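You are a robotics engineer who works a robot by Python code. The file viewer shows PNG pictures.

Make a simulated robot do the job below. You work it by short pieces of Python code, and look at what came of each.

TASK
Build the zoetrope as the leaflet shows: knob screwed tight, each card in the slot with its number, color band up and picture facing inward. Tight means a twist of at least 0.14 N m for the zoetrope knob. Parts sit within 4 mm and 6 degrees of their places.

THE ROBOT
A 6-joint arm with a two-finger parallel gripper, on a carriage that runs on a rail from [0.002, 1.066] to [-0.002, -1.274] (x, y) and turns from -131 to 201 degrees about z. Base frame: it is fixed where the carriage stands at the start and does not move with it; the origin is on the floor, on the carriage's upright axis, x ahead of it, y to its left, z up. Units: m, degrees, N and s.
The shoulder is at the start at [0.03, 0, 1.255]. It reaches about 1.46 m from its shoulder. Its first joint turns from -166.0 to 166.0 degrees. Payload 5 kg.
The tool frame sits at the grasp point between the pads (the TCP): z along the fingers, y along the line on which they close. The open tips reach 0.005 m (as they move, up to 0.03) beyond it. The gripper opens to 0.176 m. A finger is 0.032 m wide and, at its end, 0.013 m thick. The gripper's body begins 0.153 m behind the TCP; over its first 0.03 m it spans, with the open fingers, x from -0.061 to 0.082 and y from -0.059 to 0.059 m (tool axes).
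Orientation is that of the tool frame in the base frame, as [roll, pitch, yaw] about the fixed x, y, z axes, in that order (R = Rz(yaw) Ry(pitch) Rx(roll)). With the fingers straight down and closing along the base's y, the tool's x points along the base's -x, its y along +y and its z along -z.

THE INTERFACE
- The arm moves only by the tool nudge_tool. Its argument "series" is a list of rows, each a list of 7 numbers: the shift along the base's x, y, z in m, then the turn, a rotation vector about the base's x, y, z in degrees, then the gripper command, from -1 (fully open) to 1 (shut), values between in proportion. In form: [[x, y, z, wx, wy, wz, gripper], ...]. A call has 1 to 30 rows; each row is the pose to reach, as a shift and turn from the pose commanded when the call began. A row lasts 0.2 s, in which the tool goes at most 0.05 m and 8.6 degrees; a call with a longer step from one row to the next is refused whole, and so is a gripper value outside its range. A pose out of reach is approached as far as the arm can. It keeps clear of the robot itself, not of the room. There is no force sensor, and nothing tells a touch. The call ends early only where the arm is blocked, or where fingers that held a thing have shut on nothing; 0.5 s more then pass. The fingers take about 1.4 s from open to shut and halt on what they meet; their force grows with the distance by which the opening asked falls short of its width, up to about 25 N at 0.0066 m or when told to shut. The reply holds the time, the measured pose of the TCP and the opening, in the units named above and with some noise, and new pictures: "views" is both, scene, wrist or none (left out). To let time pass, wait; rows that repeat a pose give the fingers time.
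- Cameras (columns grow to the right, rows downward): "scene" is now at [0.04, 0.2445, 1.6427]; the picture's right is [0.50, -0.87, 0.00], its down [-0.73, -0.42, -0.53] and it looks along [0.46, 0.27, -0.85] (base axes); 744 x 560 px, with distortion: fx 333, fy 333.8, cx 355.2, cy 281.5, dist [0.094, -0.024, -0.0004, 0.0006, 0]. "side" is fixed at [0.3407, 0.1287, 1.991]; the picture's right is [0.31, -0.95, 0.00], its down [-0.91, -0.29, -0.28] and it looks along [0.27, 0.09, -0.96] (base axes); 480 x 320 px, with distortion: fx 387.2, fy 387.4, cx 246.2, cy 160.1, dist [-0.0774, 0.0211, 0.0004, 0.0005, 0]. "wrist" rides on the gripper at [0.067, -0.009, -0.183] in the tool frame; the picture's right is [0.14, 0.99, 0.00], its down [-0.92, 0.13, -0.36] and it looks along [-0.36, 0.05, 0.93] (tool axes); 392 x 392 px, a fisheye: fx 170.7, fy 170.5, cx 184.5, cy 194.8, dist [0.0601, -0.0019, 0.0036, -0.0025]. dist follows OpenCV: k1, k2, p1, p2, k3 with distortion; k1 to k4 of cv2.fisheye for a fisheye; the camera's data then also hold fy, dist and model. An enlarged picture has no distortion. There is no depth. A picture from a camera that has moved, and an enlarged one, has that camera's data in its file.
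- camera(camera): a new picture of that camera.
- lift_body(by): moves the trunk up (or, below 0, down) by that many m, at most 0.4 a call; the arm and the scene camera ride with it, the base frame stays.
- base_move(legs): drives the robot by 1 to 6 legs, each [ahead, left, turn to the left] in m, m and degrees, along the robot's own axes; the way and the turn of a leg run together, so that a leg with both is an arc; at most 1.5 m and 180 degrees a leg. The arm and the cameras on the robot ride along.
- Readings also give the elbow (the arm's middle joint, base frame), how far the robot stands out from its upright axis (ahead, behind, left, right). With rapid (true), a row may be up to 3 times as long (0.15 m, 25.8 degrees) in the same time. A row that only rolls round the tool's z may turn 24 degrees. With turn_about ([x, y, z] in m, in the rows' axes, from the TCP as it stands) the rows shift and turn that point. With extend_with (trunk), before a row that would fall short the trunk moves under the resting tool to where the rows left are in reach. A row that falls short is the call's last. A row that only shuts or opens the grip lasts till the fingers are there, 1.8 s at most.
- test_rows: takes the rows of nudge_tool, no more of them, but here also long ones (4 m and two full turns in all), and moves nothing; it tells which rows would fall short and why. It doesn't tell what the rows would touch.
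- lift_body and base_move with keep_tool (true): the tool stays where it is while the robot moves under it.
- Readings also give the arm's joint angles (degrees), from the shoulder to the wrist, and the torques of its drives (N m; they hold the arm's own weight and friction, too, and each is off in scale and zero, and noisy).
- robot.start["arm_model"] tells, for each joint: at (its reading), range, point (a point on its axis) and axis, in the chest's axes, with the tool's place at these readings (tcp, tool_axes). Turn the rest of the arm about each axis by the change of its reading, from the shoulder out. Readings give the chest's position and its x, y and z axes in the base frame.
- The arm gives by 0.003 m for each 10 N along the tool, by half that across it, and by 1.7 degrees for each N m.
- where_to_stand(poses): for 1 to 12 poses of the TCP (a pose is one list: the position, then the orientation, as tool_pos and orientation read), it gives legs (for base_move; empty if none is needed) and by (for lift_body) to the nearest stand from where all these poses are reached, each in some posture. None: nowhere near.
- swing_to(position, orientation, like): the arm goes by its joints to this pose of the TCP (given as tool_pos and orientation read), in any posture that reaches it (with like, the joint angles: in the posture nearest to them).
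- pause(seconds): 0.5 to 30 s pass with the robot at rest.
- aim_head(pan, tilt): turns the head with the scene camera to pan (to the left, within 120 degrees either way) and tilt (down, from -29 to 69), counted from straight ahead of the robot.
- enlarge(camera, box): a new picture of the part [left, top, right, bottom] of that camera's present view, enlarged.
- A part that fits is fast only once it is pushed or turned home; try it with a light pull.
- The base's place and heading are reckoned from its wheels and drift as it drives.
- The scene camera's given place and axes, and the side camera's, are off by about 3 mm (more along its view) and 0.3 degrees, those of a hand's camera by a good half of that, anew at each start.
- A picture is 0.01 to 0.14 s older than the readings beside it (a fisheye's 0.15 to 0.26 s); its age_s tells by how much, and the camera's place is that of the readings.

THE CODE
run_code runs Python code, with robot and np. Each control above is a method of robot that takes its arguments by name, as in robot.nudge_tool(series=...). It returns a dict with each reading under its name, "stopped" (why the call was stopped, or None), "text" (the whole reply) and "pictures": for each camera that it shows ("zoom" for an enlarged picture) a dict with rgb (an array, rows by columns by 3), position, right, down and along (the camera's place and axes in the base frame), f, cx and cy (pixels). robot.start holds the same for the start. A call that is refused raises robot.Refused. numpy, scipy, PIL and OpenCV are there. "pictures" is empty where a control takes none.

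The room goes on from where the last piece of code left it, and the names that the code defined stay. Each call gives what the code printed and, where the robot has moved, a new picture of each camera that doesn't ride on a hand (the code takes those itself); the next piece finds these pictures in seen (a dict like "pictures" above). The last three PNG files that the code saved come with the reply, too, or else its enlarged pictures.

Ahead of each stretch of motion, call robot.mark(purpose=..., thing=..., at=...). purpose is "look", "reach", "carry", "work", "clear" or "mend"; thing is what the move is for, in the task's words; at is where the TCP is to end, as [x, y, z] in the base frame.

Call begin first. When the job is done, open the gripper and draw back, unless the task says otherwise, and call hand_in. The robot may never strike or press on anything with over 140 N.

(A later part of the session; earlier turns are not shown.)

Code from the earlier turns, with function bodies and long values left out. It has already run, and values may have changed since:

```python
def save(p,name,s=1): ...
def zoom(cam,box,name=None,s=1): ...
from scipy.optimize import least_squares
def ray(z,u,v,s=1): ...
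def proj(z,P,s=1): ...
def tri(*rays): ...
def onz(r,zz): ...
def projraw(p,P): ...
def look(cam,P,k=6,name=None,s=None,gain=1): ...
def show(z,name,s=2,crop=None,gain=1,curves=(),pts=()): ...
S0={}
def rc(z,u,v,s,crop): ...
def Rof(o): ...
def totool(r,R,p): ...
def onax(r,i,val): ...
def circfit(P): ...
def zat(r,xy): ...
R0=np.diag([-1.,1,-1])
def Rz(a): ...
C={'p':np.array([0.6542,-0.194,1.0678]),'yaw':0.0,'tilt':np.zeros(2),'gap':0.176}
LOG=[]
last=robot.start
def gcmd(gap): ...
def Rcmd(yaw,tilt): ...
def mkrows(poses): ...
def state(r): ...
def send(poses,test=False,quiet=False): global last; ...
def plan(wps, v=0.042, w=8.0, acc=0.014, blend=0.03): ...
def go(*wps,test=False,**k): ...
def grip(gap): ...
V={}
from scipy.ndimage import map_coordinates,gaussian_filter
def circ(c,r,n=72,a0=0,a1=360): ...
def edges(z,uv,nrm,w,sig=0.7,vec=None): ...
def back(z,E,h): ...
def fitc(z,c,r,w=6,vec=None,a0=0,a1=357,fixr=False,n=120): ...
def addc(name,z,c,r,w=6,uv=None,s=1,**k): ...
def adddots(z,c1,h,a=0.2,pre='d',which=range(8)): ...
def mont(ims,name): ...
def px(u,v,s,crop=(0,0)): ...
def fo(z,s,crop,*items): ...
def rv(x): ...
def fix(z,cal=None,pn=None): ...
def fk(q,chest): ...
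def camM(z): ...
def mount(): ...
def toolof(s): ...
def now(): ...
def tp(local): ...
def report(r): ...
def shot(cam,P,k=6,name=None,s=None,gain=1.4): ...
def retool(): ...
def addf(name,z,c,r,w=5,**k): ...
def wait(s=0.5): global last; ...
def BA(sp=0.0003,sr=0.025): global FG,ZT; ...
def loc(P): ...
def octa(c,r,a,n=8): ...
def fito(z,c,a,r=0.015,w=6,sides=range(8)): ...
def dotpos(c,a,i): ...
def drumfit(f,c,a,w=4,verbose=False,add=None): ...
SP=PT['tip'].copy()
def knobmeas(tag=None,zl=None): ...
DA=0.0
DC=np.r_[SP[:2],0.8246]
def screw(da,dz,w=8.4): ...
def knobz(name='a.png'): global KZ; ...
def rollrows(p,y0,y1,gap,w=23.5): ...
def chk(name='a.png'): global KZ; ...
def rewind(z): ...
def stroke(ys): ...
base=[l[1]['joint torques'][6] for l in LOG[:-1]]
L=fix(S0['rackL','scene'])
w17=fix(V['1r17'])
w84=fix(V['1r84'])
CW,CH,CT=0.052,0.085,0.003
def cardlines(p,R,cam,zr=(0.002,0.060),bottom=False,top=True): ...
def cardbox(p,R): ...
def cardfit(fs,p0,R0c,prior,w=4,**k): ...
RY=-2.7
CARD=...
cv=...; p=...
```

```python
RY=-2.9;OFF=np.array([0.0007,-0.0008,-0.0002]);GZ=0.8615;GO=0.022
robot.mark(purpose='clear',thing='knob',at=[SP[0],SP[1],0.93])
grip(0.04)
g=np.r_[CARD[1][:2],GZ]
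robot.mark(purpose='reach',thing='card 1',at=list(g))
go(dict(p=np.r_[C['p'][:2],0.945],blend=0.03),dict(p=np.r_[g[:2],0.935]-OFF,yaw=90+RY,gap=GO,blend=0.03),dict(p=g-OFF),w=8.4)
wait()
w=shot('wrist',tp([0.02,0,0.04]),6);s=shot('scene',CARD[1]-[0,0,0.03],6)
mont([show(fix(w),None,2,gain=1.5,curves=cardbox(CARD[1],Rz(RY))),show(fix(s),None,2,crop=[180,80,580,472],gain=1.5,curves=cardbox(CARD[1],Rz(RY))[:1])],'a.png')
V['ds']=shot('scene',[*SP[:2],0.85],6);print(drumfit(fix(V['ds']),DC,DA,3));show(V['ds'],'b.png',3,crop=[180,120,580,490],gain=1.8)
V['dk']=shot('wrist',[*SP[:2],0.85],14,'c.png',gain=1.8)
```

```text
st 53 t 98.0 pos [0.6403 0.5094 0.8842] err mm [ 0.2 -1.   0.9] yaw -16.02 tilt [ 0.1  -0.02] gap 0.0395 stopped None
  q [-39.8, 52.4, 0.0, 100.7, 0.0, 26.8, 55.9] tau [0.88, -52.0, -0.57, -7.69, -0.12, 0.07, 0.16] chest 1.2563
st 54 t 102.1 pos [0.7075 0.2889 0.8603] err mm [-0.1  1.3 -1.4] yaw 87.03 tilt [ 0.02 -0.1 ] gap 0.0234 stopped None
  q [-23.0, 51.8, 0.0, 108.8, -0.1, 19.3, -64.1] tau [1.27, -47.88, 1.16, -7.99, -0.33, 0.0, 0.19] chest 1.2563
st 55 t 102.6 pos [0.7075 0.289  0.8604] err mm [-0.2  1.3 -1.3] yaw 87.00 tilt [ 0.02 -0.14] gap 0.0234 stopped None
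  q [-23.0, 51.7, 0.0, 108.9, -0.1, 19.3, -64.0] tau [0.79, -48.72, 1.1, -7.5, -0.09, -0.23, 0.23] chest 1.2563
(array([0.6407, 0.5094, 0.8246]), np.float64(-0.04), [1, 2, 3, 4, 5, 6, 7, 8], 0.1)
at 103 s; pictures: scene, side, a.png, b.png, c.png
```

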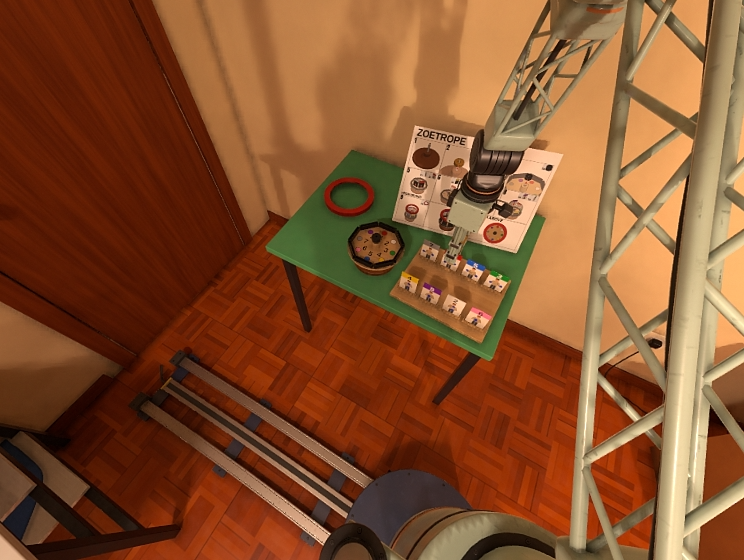

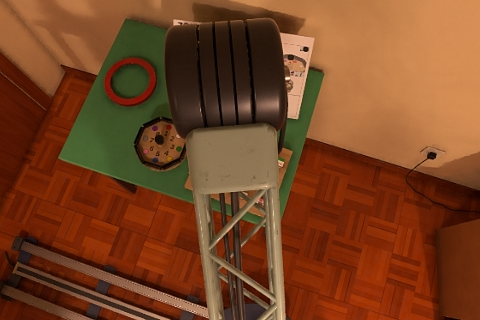

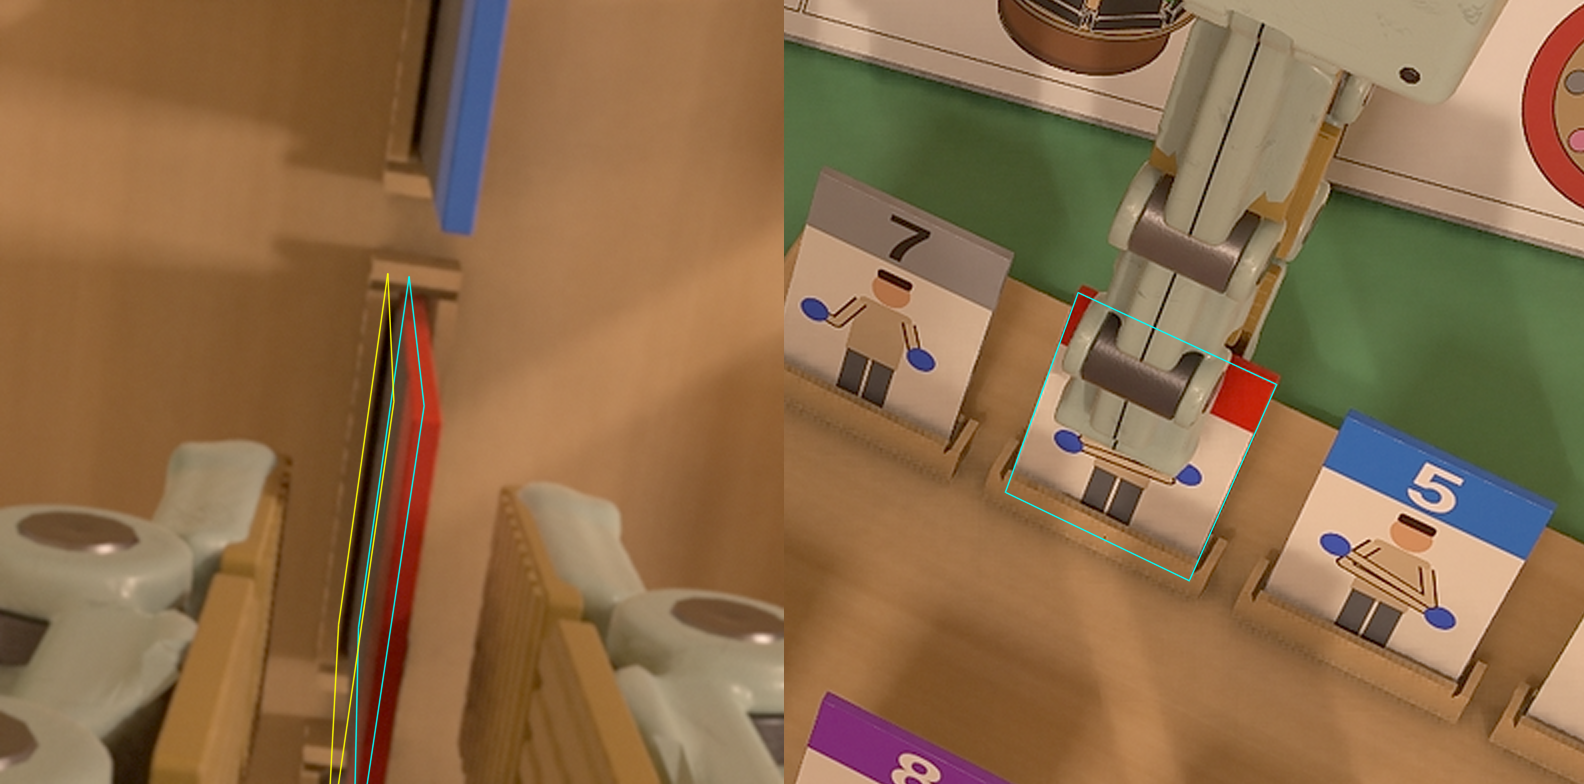

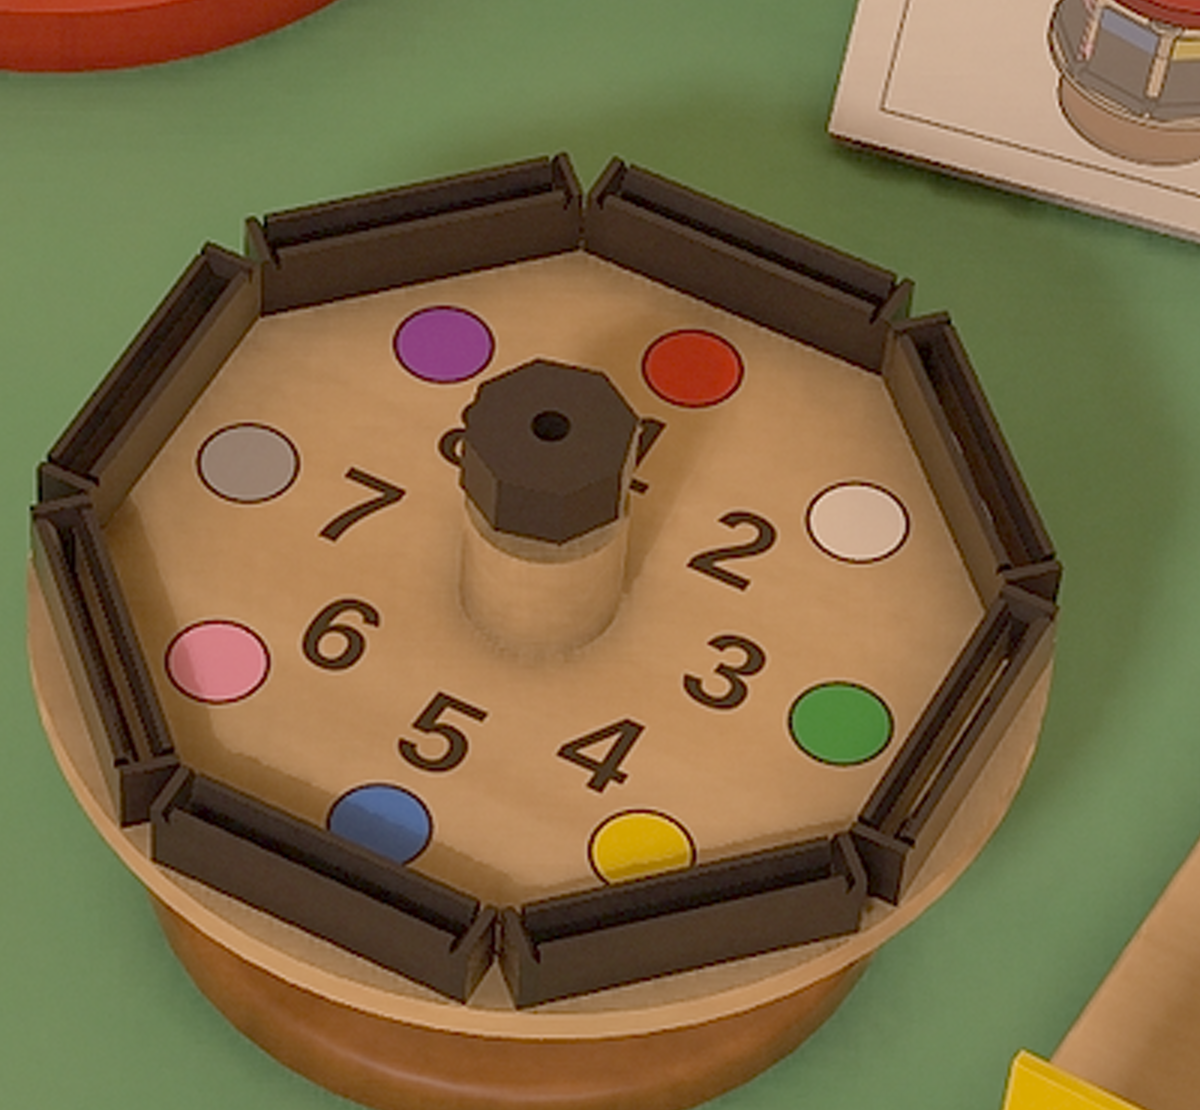

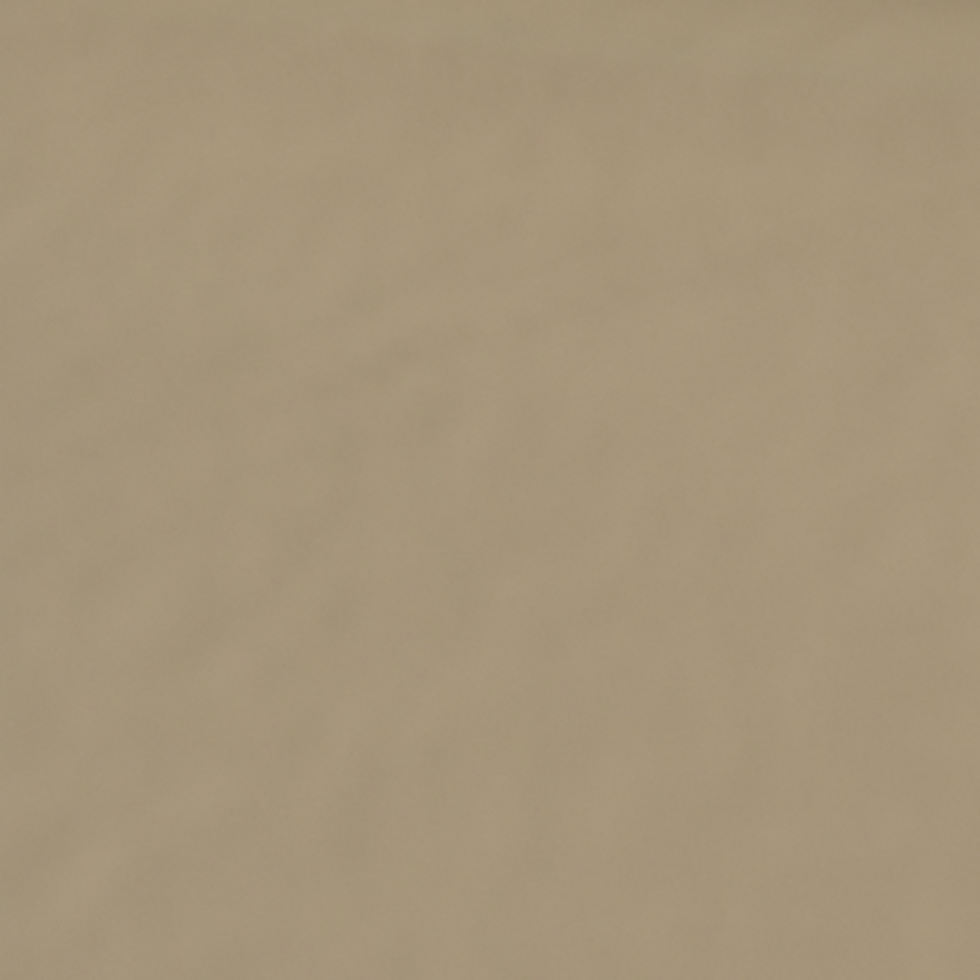

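```python
DC=np.array([0.6407,0.5095,0.8246]);DA=-0.04;SR=0.0783
def slot(n,c=None,a=None):
    c=DC if c is None else c;a=DA if a is None else a
    t=np.radians(a-45*(n-1));return c+SR*np.array([np.cos(t),np.sin(t),0])
YAWP={1:90,2:90,3:90,4:90,5:90,6:-90,7:-90,8:-90};YAWS={1:90,2:45,3:0,4:-45,5:-90,6:45,7:0,8:-45}
HOV=0.9405
grip(0.0)
print(last['finger_gap']);assert last['finger_gap']<0.005
h=np.r_[slot(1)[:2],HOV]
robot.mark(purpose='carry',thing='card 1',at=[h[0],h[1],0.917])
go(dict(p=np.r_[C['p'][:2],0.985],blend=0.03),dict(p=np.r_[h[:2],0.985]-OFF,yaw=YAWS[1]+DA,blend=0.03),dict(p=h-OFF),acc=0.012)
wait()
def handcard(n,x=0,z=0.007,b=0):
    p,R=now();sg=1 if YAWP[n]>0 else -1
    Rl=np.array([[0,-sg,0],[-sg,0,0],[0,0,-1.]]).T
    return p+R@[x,0,z],R@rv([0,np.radians(b),0])@Rl
def slotrect(n,c=None,a=None,h=0.016,hw=0.0033,hl=0.0273):
    a=DA if a is None else a;R=Rz(a-45*(n-1));p=slot(n,c,a)
    return np.array([p+R@[x*hw,y*hl,h] for x,y in [(-1,-1),(1,-1),(1,1),(-1,1),(-1,-1)]])
w=shot('wrist',tp([0.02,0,0.05]),6);s=shot('scene',tp([0,0,0.06]),6);d=shot('wrist',DC+0.3*(slot(1)-DC),3.2)
dr=drumfit(fix(d),DC,DA,5,True);print(dr,drumfit(fix(s),DC,DA,3))
pc,Rc=handcard(1)
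mont([show(fix(w),None,2,gain=1.8,curves=cardbox(pc,Rc)),show(fix(w),None,2,gain=2.2)],'a.png')
show(fix(s),'b.png',3,crop=[180,120,580,490],gain=1.6,curves=cardbox(pc,Rc)[:1]+[slotrect(1)]);show(d,'c.png',2.5,gain=1.5);
```

```text
st 56 t 103.3 pos [0.7073 0.289  0.8603] err mm [-0.4  1.3 -1.4] yaw 86.99 tilt [ 0.02 -0.1 ] gap 0.0028 stopped None
  q [-23.0, 51.8, 0.0, 108.8, 0.0, 19.3, -64.0] tau [0.28, -48.92, -0.92, -8.1, 0.12, -0.05, -0.1] chest 1.2563
0.0028
st 57 t 106.4 pos [0.7174 0.5093 0.9392] err mm [-0.9 -1.  -1.5] yaw 89.99 tilt [-0.06  0.1 ] gap 0.0028 stopped None
  q [-36.5, 51.7, 0.0, 91.3, 0.1, 36.9, -53.6] tau [0.59, -55.08, 1.73, -12.5, 0.0, 0.22, -0.06] chest 1.2563
st 58 t 106.9 pos [0.7173 0.5095 0.9391] err mm [-1.  -0.7 -1.6] yaw 90.00 tilt [-0.08  0.1 ] gap 0.0028 stopped None
  q [-36.5, 51.8, 0.0, 91.3, 0.1, 36.9, -53.6] tau [-0.71, -52.41, 1.92, -13.15, 0.08, 0.19, 0.36] chest 1.2563
1 [0.6975 0.5085 0.8246] 9.21 0.7666666666666667
2 [0.6806 0.4677 0.8246] 9.64 1.0
3 [0.6397 0.4508 0.8246] 9.07 1.0
4 [0.5988 0.4678 0.8246] 9.5 1.0
5 [0.582  0.5086 0.8246] 9.04 1.0
6 [0.5989 0.5495 0.8246] 9.66 0.8833333333333333
7 [0.64   0.5665 0.8246] 9.52 0.6333333333333333
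8 [0.6811 0.5516 0.8246] 10.41 0.2
(array([0.6398, 0.5086, 0.8246]), np.float64(-0.1), [1, 2, 3, 4, 5, 6, 7], 0.05) (array([0.6408, 0.5095, 0.8246]), np.float64(-0.05), [1, 2, 3, 4, 5, 6, 7, 8], 0.11)
at 107 s; pictures: scene, side, a.png, b.png, c.png
```

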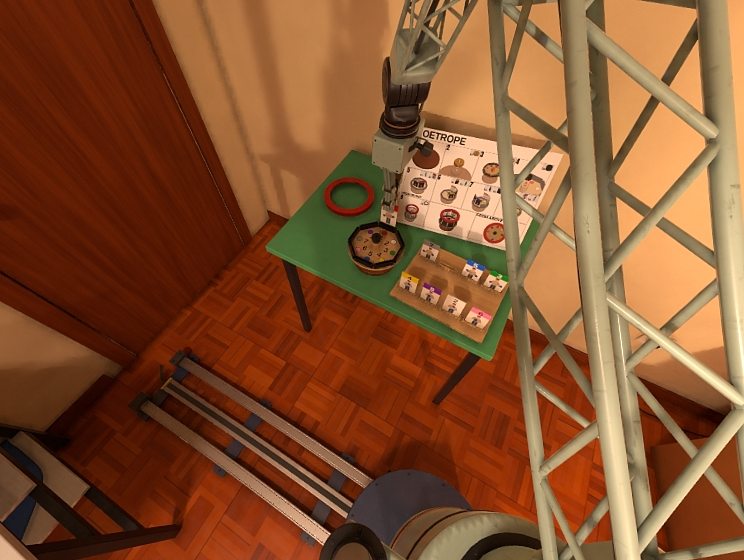

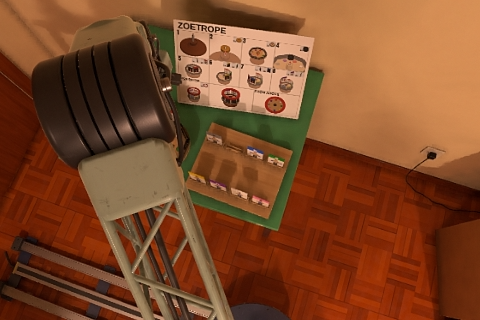

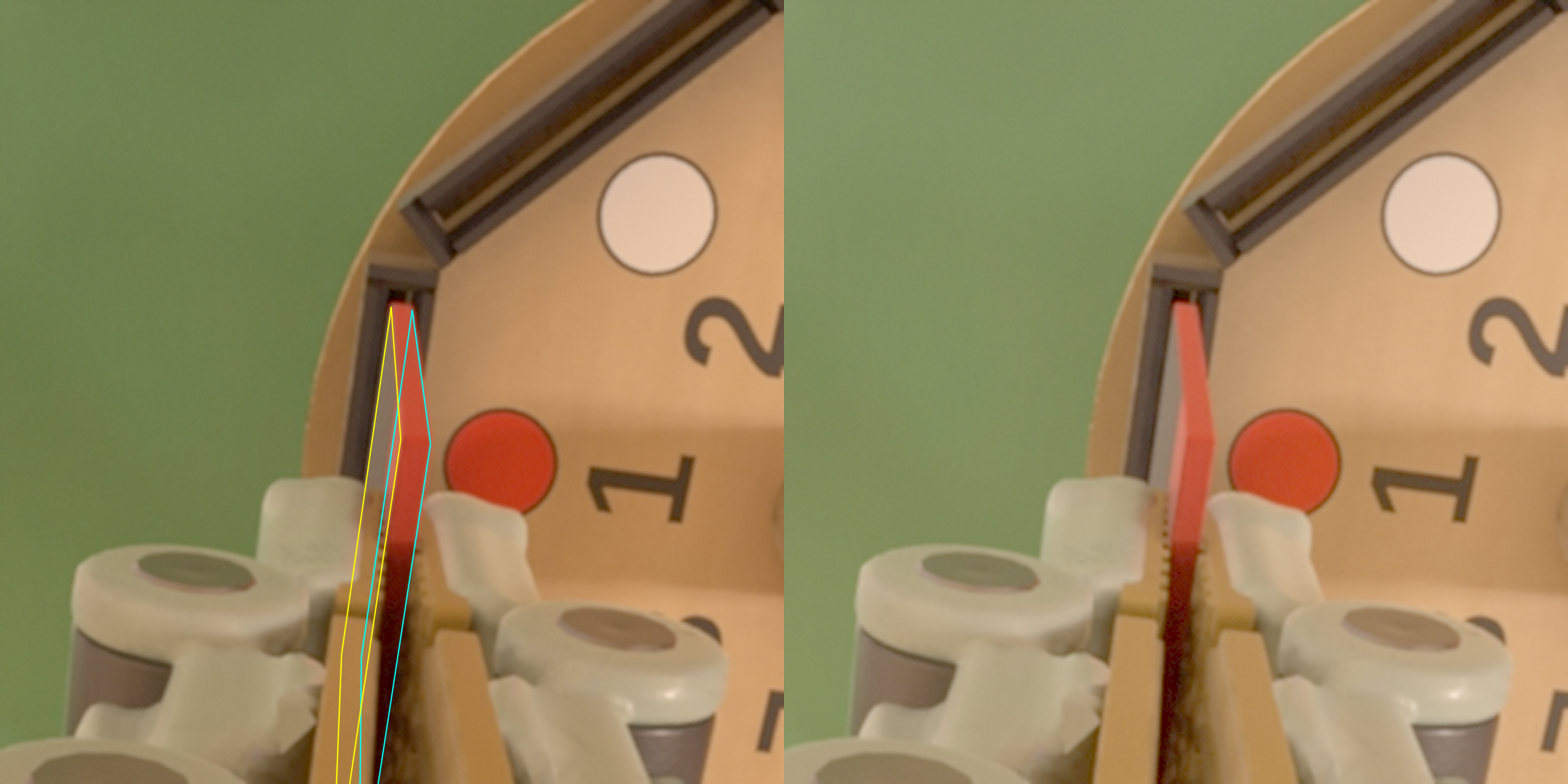

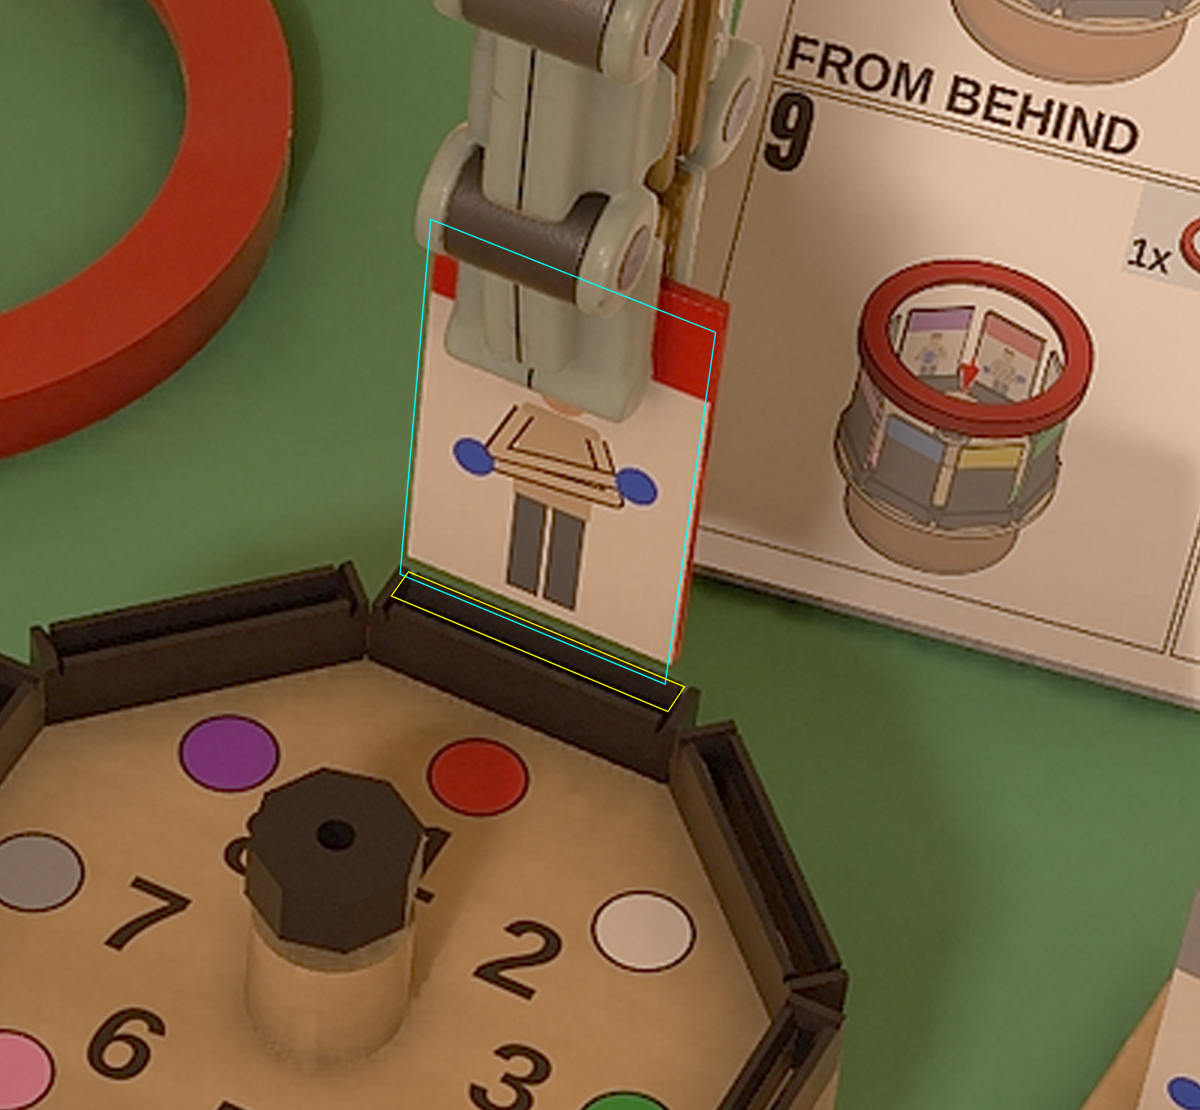

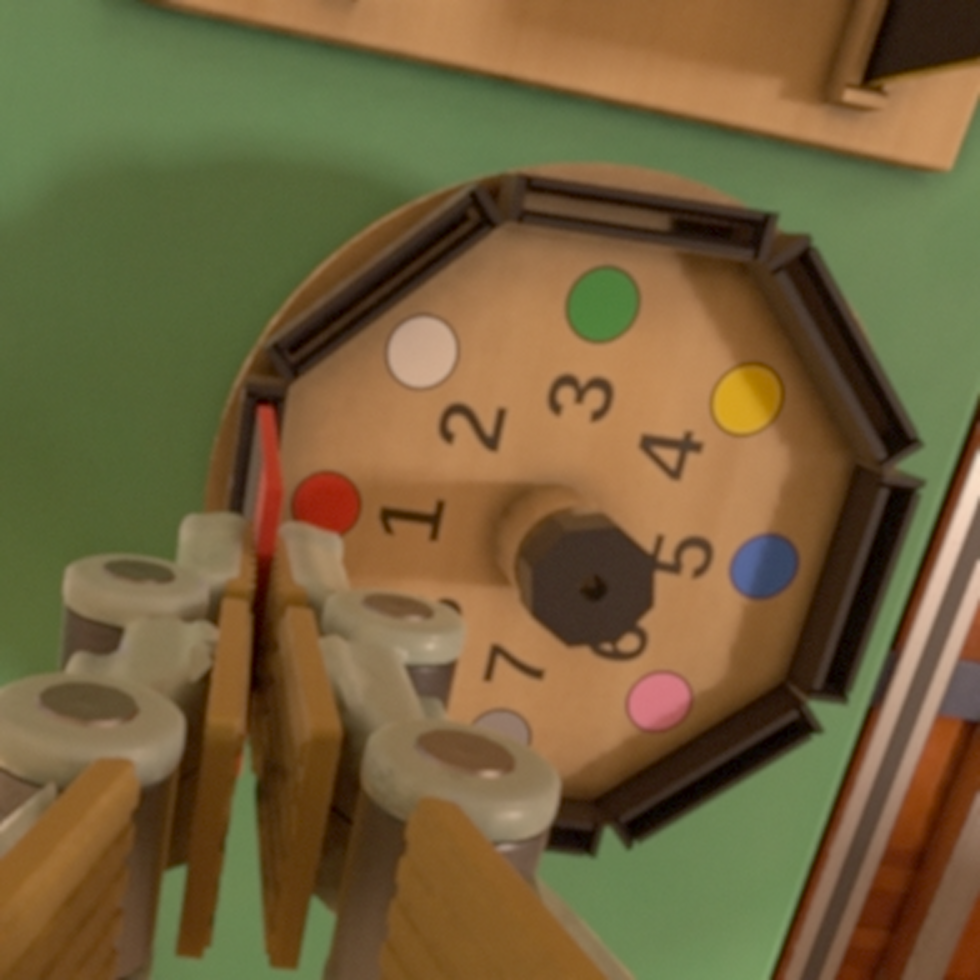

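```python
fw=fix(w)
for n,u,v,hh in [('end outer',369,263,0.018),('end inner',441,271,0.018),('throat o',390,292,0.012),('throat i',417,295,0.012)]: print(n,np.round((onz(ray(fw,u,v,2),DC[2]+hh)-dr[0])*1000,1))
p,R=now()
for u,v in [(390,301),(412,303)]:
    l=onax(totool(ray(fw,u,v,2),R,p),2,0.092);print(l,np.round((p+R@l-dr[0])*1000,1))
print(drumfit(fw,dr[0],DA,4,True))
z3=shot('wrist',slot(3),8)
mont([show(fix(z3),None,2,gain=2.2,curves=[slotrect(3,dr[0],dr[1]),slotrect(3,dr[0],dr[1],0,0.0021,0.027)]),show(fw,None,4,crop=[110,80,306,276],gain=2.2,curves=[slotrect(1,dr[0],dr[1]),slotrect(2,dr[0],dr[1])])],'a.png')
```

```text
end outer [ 82.6 -30.2  18. ]
end inner [ 72.3 -30.5  18. ]
throat o [ 78.9 -25.7  12. ]
throat i [ 74.9 -25.8  12. ]
[ 0.0268 -0.0017  0.092 ] [ 79.1 -26.   22.5]
[0.0269 0.0014 0.092 ] [ 76.  -26.1  22.5]
1 [0.6974 0.5086 0.8246] 9.06 0.8166666666666667
2 [0.6804 0.4678 0.8246] 9.13 1.0
8 [0.6812 0.55   0.8246] 9.44 0.21666666666666667
(array([0.6396, 0.5087, 0.8246]), np.float64(-0.12), [1, 2], 0.02)
at 107 s; pictures: a.png
```

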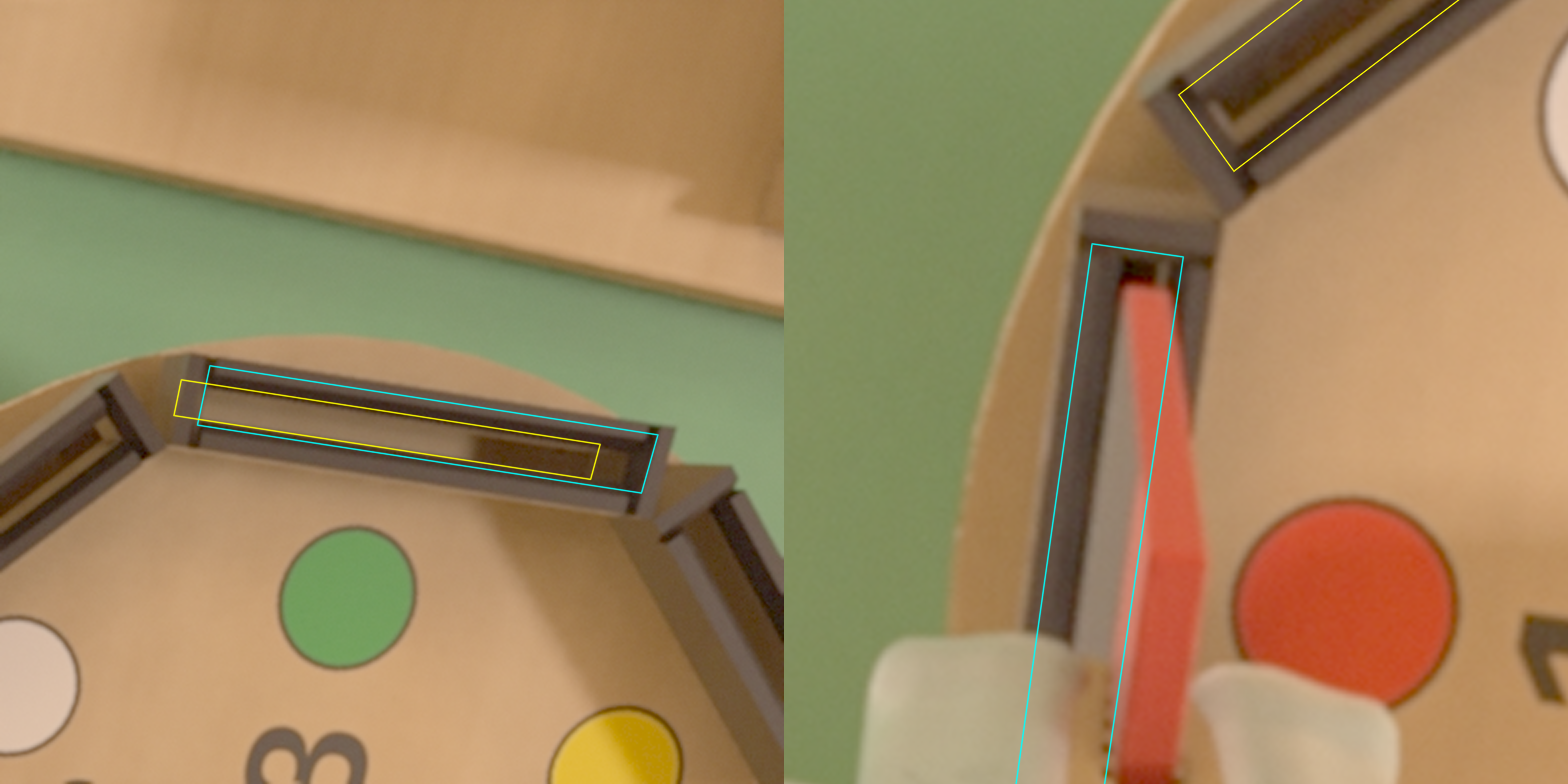

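```python
SR=0.0777
def cardfoot(fw,zl=0.092):
    p,R=now();xs=np.arange(0.0215,0.0306,0.0001)
    im=gaussian_filter(fw['rgb'].astype(float),(0.6,0.6,0));pr=0
    for y in (-0.0008,-0.0002,0.0004):
        uv=proj(fw,p+np.c_[xs,0*xs+y,0*xs+zl]@R.T);pr=pr+np.stack([map_coordinates(im[...,c],[uv[:,1],uv[:,0]],order=3) for c in range(3)],-1)/3
    g=np.linalg.norm(np.gradient(pr,axis=0),axis=1);pk=[i for i in range(1,len(g)-1) if g[i]>=g[i-1] and g[i]>=g[i+1] and g[i]>0.55*g.max()]
    return xs[pk[0]]-CW/2
def align(n,name='a.png',xb=None):
    w=shot('wrist',tp([0.02,0,0.05]),6);d=shot('wrist',DC+0.45*(slot(n)-DC),3.6);s=shot('scene',DC+[0,0,0.05],6)
    fw=fix(w);ds=drumfit(fix(s),DC,DA,3);dr=drumfit(fix(d),DC,DA if ds is None else ds[1],5);dr=drumfit(fix(d),dr[0],dr[1],2.5)
    p,R=now();xb=cardfoot(fw) if xb is None else xb
    foot=p+R@[xb,-0.0001,0.092];e=slot(n,dr[0],dr[1])-foot;M=R@R0.T;yaw=np.degrees(np.arctan2(M[1,0],M[0,0]))
    print('drum wrist',dr,'\ndrum scene',ds,'\nxb %.1f'%(xb*1000),'to go mm',np.round(e*1000,1),'tool',np.round(R.T@e*1000,1),'dyaw %.2f'%(YAWS[n]+dr[1]-yaw))
    mont([show(fw,None,4,crop=[100,80,296,276],gain=2,curves=[slotrect(n,dr[0],dr[1],0.018,0.0051,0.0298),np.array([p+R@[xb+CW/2,y,0.092] for y in(-.0045,.0045)])]),show(s,None,2,crop=[172,86,572,478],gain=1.6)],name)
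    return e,YAWS[n]+dr[1]-yaw,xb
go(dict(p=C['p']+[0,0,-0.012]),v=0.006,acc=0.003)
wait();e=align(1)
```

```text
st 59 t 108.0 pos [0.719  0.51   0.9273] err mm [ 0.7 -0.2 -1.4] yaw 90.00 tilt [ 0.01 -0.05] gap 0.0028 stopped None
  q [-36.4, 52.5, 0.0, 91.3, 0.1, 36.1, -53.7] tau [-0.08, -53.51, 0.9, -11.16, -0.08, 0.13, 0.18] chest 1.2563
st 60 t 108.5 pos [0.7188 0.5101 0.9276] err mm [ 0.5 -0.2 -1.1] yaw 90.01 tilt [-0.   -0.07] gap 0.0028 stopped None
  q [-36.4, 52.5, 0.0, 91.3, 0.1, 36.1, -53.6] tau [0.7, -52.34, 1.62, -11.84, -0.11, 0.44, 0.24] chest 1.2563
drum wrist (array([0.6412, 0.5103, 0.8246]), np.float64(-0.05), [1, 2, 3, 4, 5, 6], 0.04) 
drum scene (array([0.6407, 0.5095, 0.8246]), np.float64(-0.04), [1, 2, 3, 4, 5, 6, 7, 8], 0.1) 
xb 0.6 to go mm [ -0.1   0.8 -11. ] tool [-0.8  0.1 11. ] dyaw -0.06
at 108 s; pictures: scene, side, a.png
```

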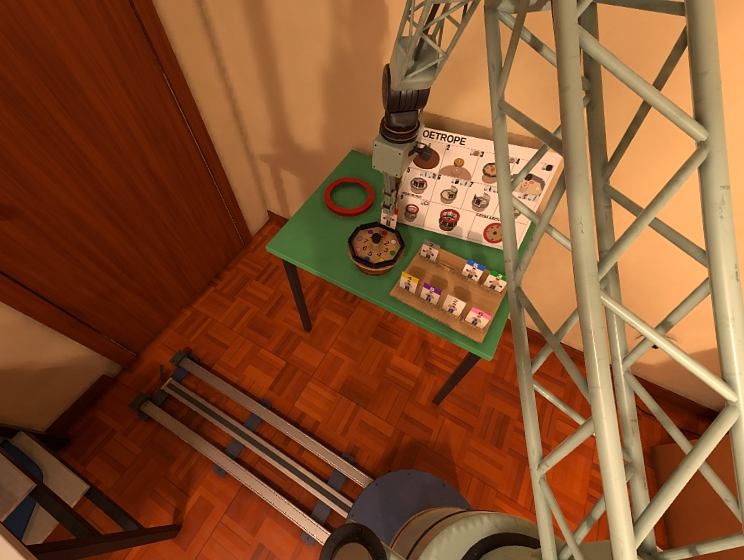

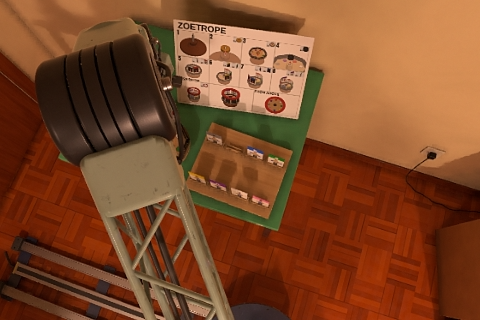

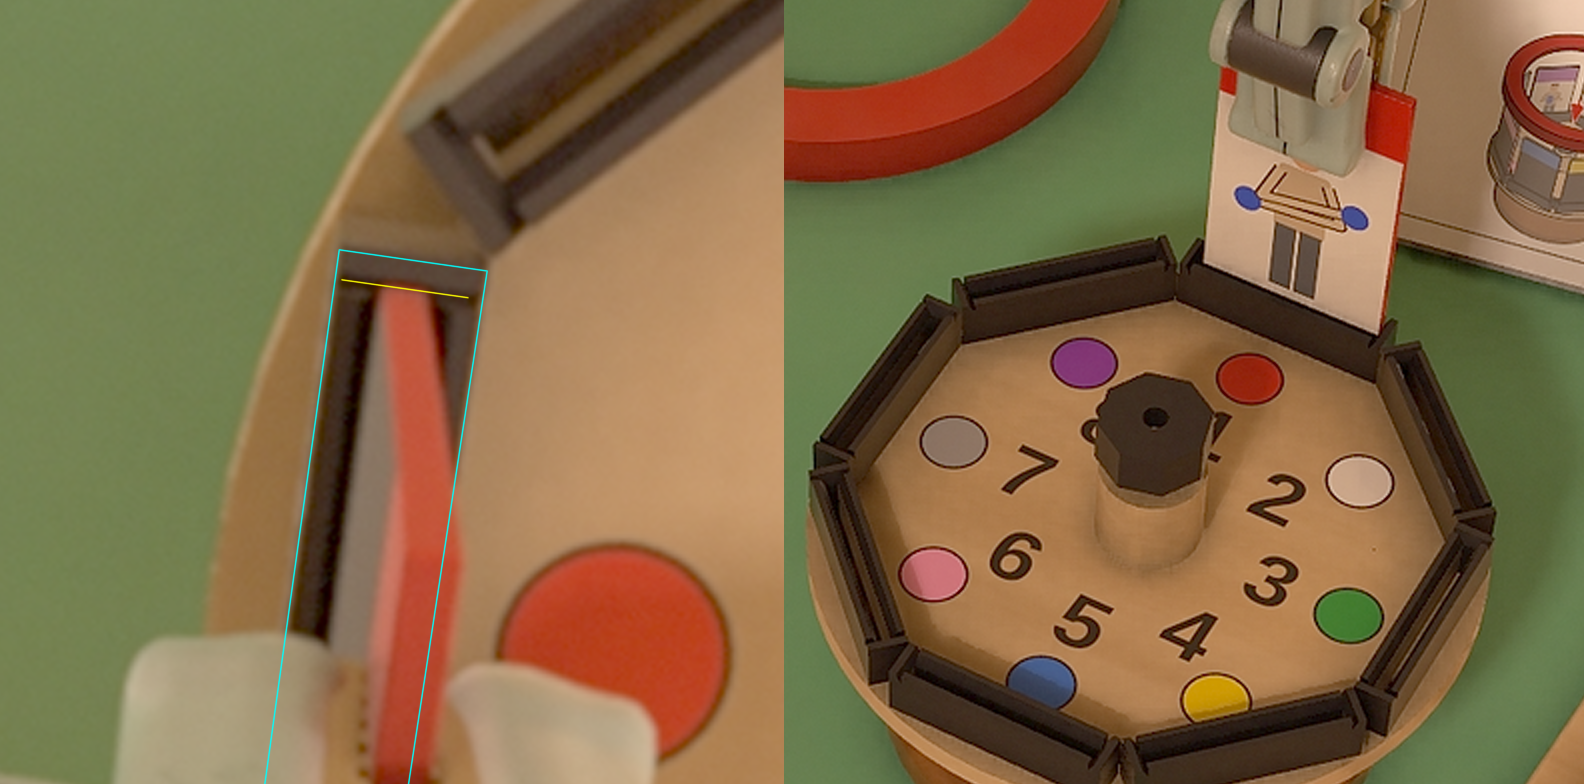

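```python
go(dict(p=C['p']+[0,0.0006,-0.002],blend=0.001),dict(p=[C['p'][0],C['p'][1]+0.0006,0.9158]),v=0.005,acc=0.003)
wait();e=align(1,xb=0.0008)
s=shot('scene',DC+[0,0,0.05],6)
p,R,x,q=cardfit([fix(s)],slot(1)+[0,0,CH],Rz(DA),[0.3,2,3,2,0.3,0.3]);print(p,x,q)
show(fix(s),'b.png',3,crop=[300,80,560,320],gain=1.5,curves=cardbox(slot(1)+[0,0,CH],Rz(DA))[:1]);
```

```text
st 61 t 109.6 pos [0.7197 0.5109 0.9166] err mm [1.4 0.1 0.8] yaw 90.03 tilt [-0.01  0.2 ] gap 0.0028 stopped None
  q [-36.4, 53.5, 0.0, 90.9, 0.4, 35.7, -53.9] tau [2.44, -54.49, 1.98, -13.76, -0.23, -0.33, -0.16] chest 1.2563
st 62 t 110.1 pos [0.7197 0.5108 0.9167] err mm [ 1.4 -0.   0.9] yaw 90.00 tilt [-0.02  0.21] gap 0.0028 stopped None
  q [-36.4, 53.5, 0.0, 90.9, 0.3, 35.7, -53.8] tau [0.06, -52.57, 3.15, -11.53, -0.59, -0.35, 0.09] chest 1.2563
drum wrist (array([0.6407, 0.51  , 0.8246]), np.float64(-0.05), [1, 2, 3, 4, 5, 6], 0.05) 
drum scene (array([0.6412, 0.5099, 0.8246]), np.float64(-0.06), [1, 2, 3, 4, 5, 6, 7, 8], 0.1) 
xb 0.8 to go mm [-1.1  0.  -0.1] tool [-0.   1.1  0.1] dyaw -0.05
[0.7185 0.5086 0.9108] [ 0.086  -0.8317  1.2327  0.9768 -0.0045 -1.6377] 0.55
at 110 s; pictures: scene, side, a.png, b.png
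```

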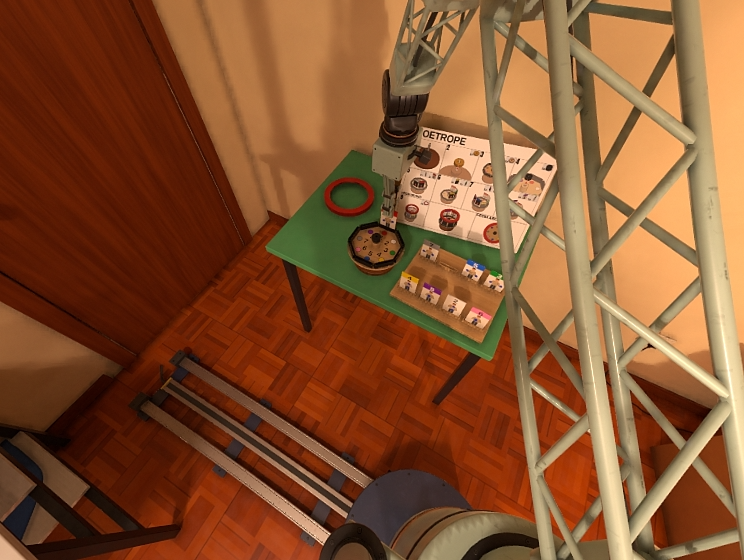

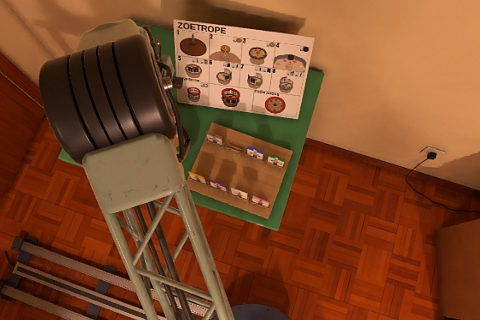

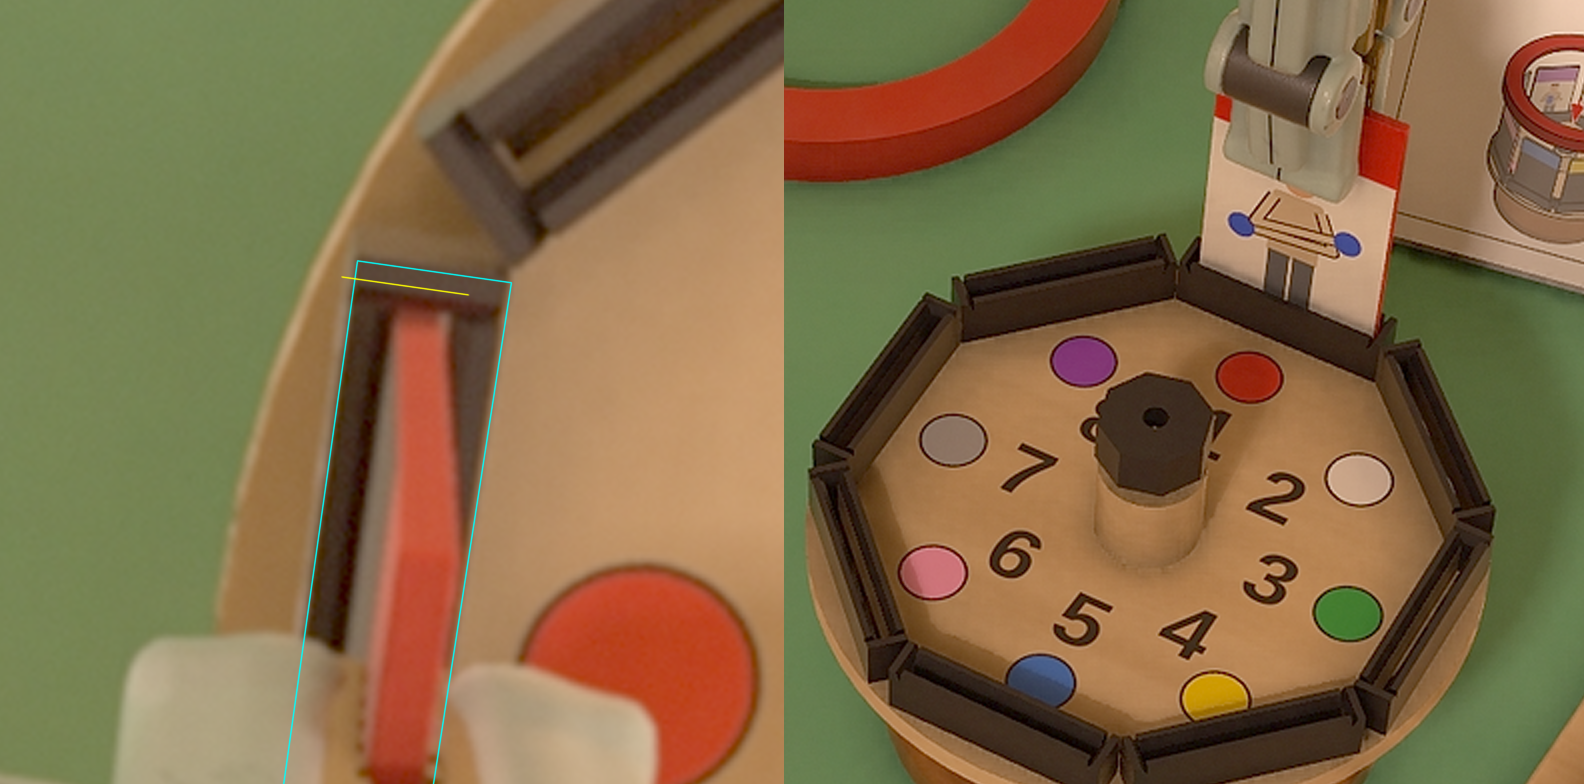

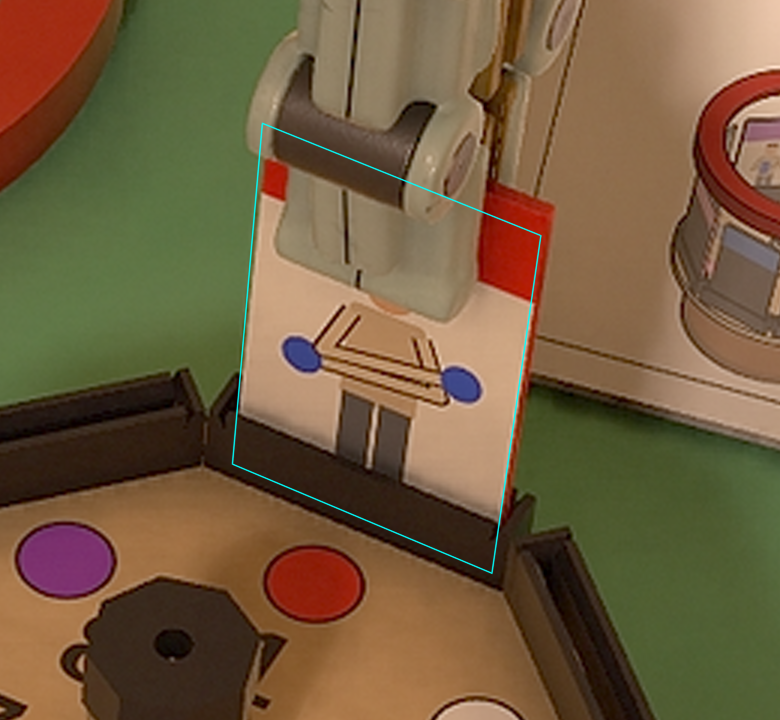

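```python
robot.mark(purpose='work',thing='card 1',at=[*slot(1)[:2],0.914])
go(dict(p=C['p']+[-0.0007,0,-0.0035]),v=0.005,acc=0.003)
wait();e=align(1,xb=0.0008)
s=shot('scene',DC+[0,0,0.05],6)
show(fix(s),'b.png',3,crop=[300,80,560,320],gain=1.5,curves=cardbox(slot(1)+[0,0,CH],Rz(DA))[:1]);
```

```text
st 63 t 111.0 pos [0.7187 0.5094 0.9124] err mm [ 1.1 -1.4  0.1] yaw 90.01 tilt [-0.08  0.06] gap 0.0028 stopped None
  q [-36.5, 53.6, 0.0, 91.2, 0.1, 35.1, -53.6] tau [2.34, -51.75, 0.06, -10.96, -0.01, 0.22, 0.27] chest 1.2563
st 64 t 111.5 pos [0.7186 0.5093 0.9123] err mm [ 1.  -1.6  0. ] yaw 90.00 tilt [-0.06  0.07] gap 0.0028 stopped None
  q [-36.5, 53.6, 0.0, 91.2, 0.2, 35.1, -53.6] tau [0.49, -53.11, 0.42, -9.64, -0.06, 0.33, -0.17] chest 1.2563
drum wrist (array([0.6402, 0.5092, 0.8246]), np.float64(-0.56), [1, 2, 3, 4, 5, 6], 0.36) 
drum scene (array([0.6408, 0.5101, 0.8246]), np.float64(-0.75), [1, 2, 3, 4, 5, 6, 7, 8], 0.46) 
xb 0.8 to go mm [-0.7  0.1  4.3] tool [-0.1  0.7 -4.3] dyaw -0.56
at 112 s; pictures: scene, side, a.png, b.png
```

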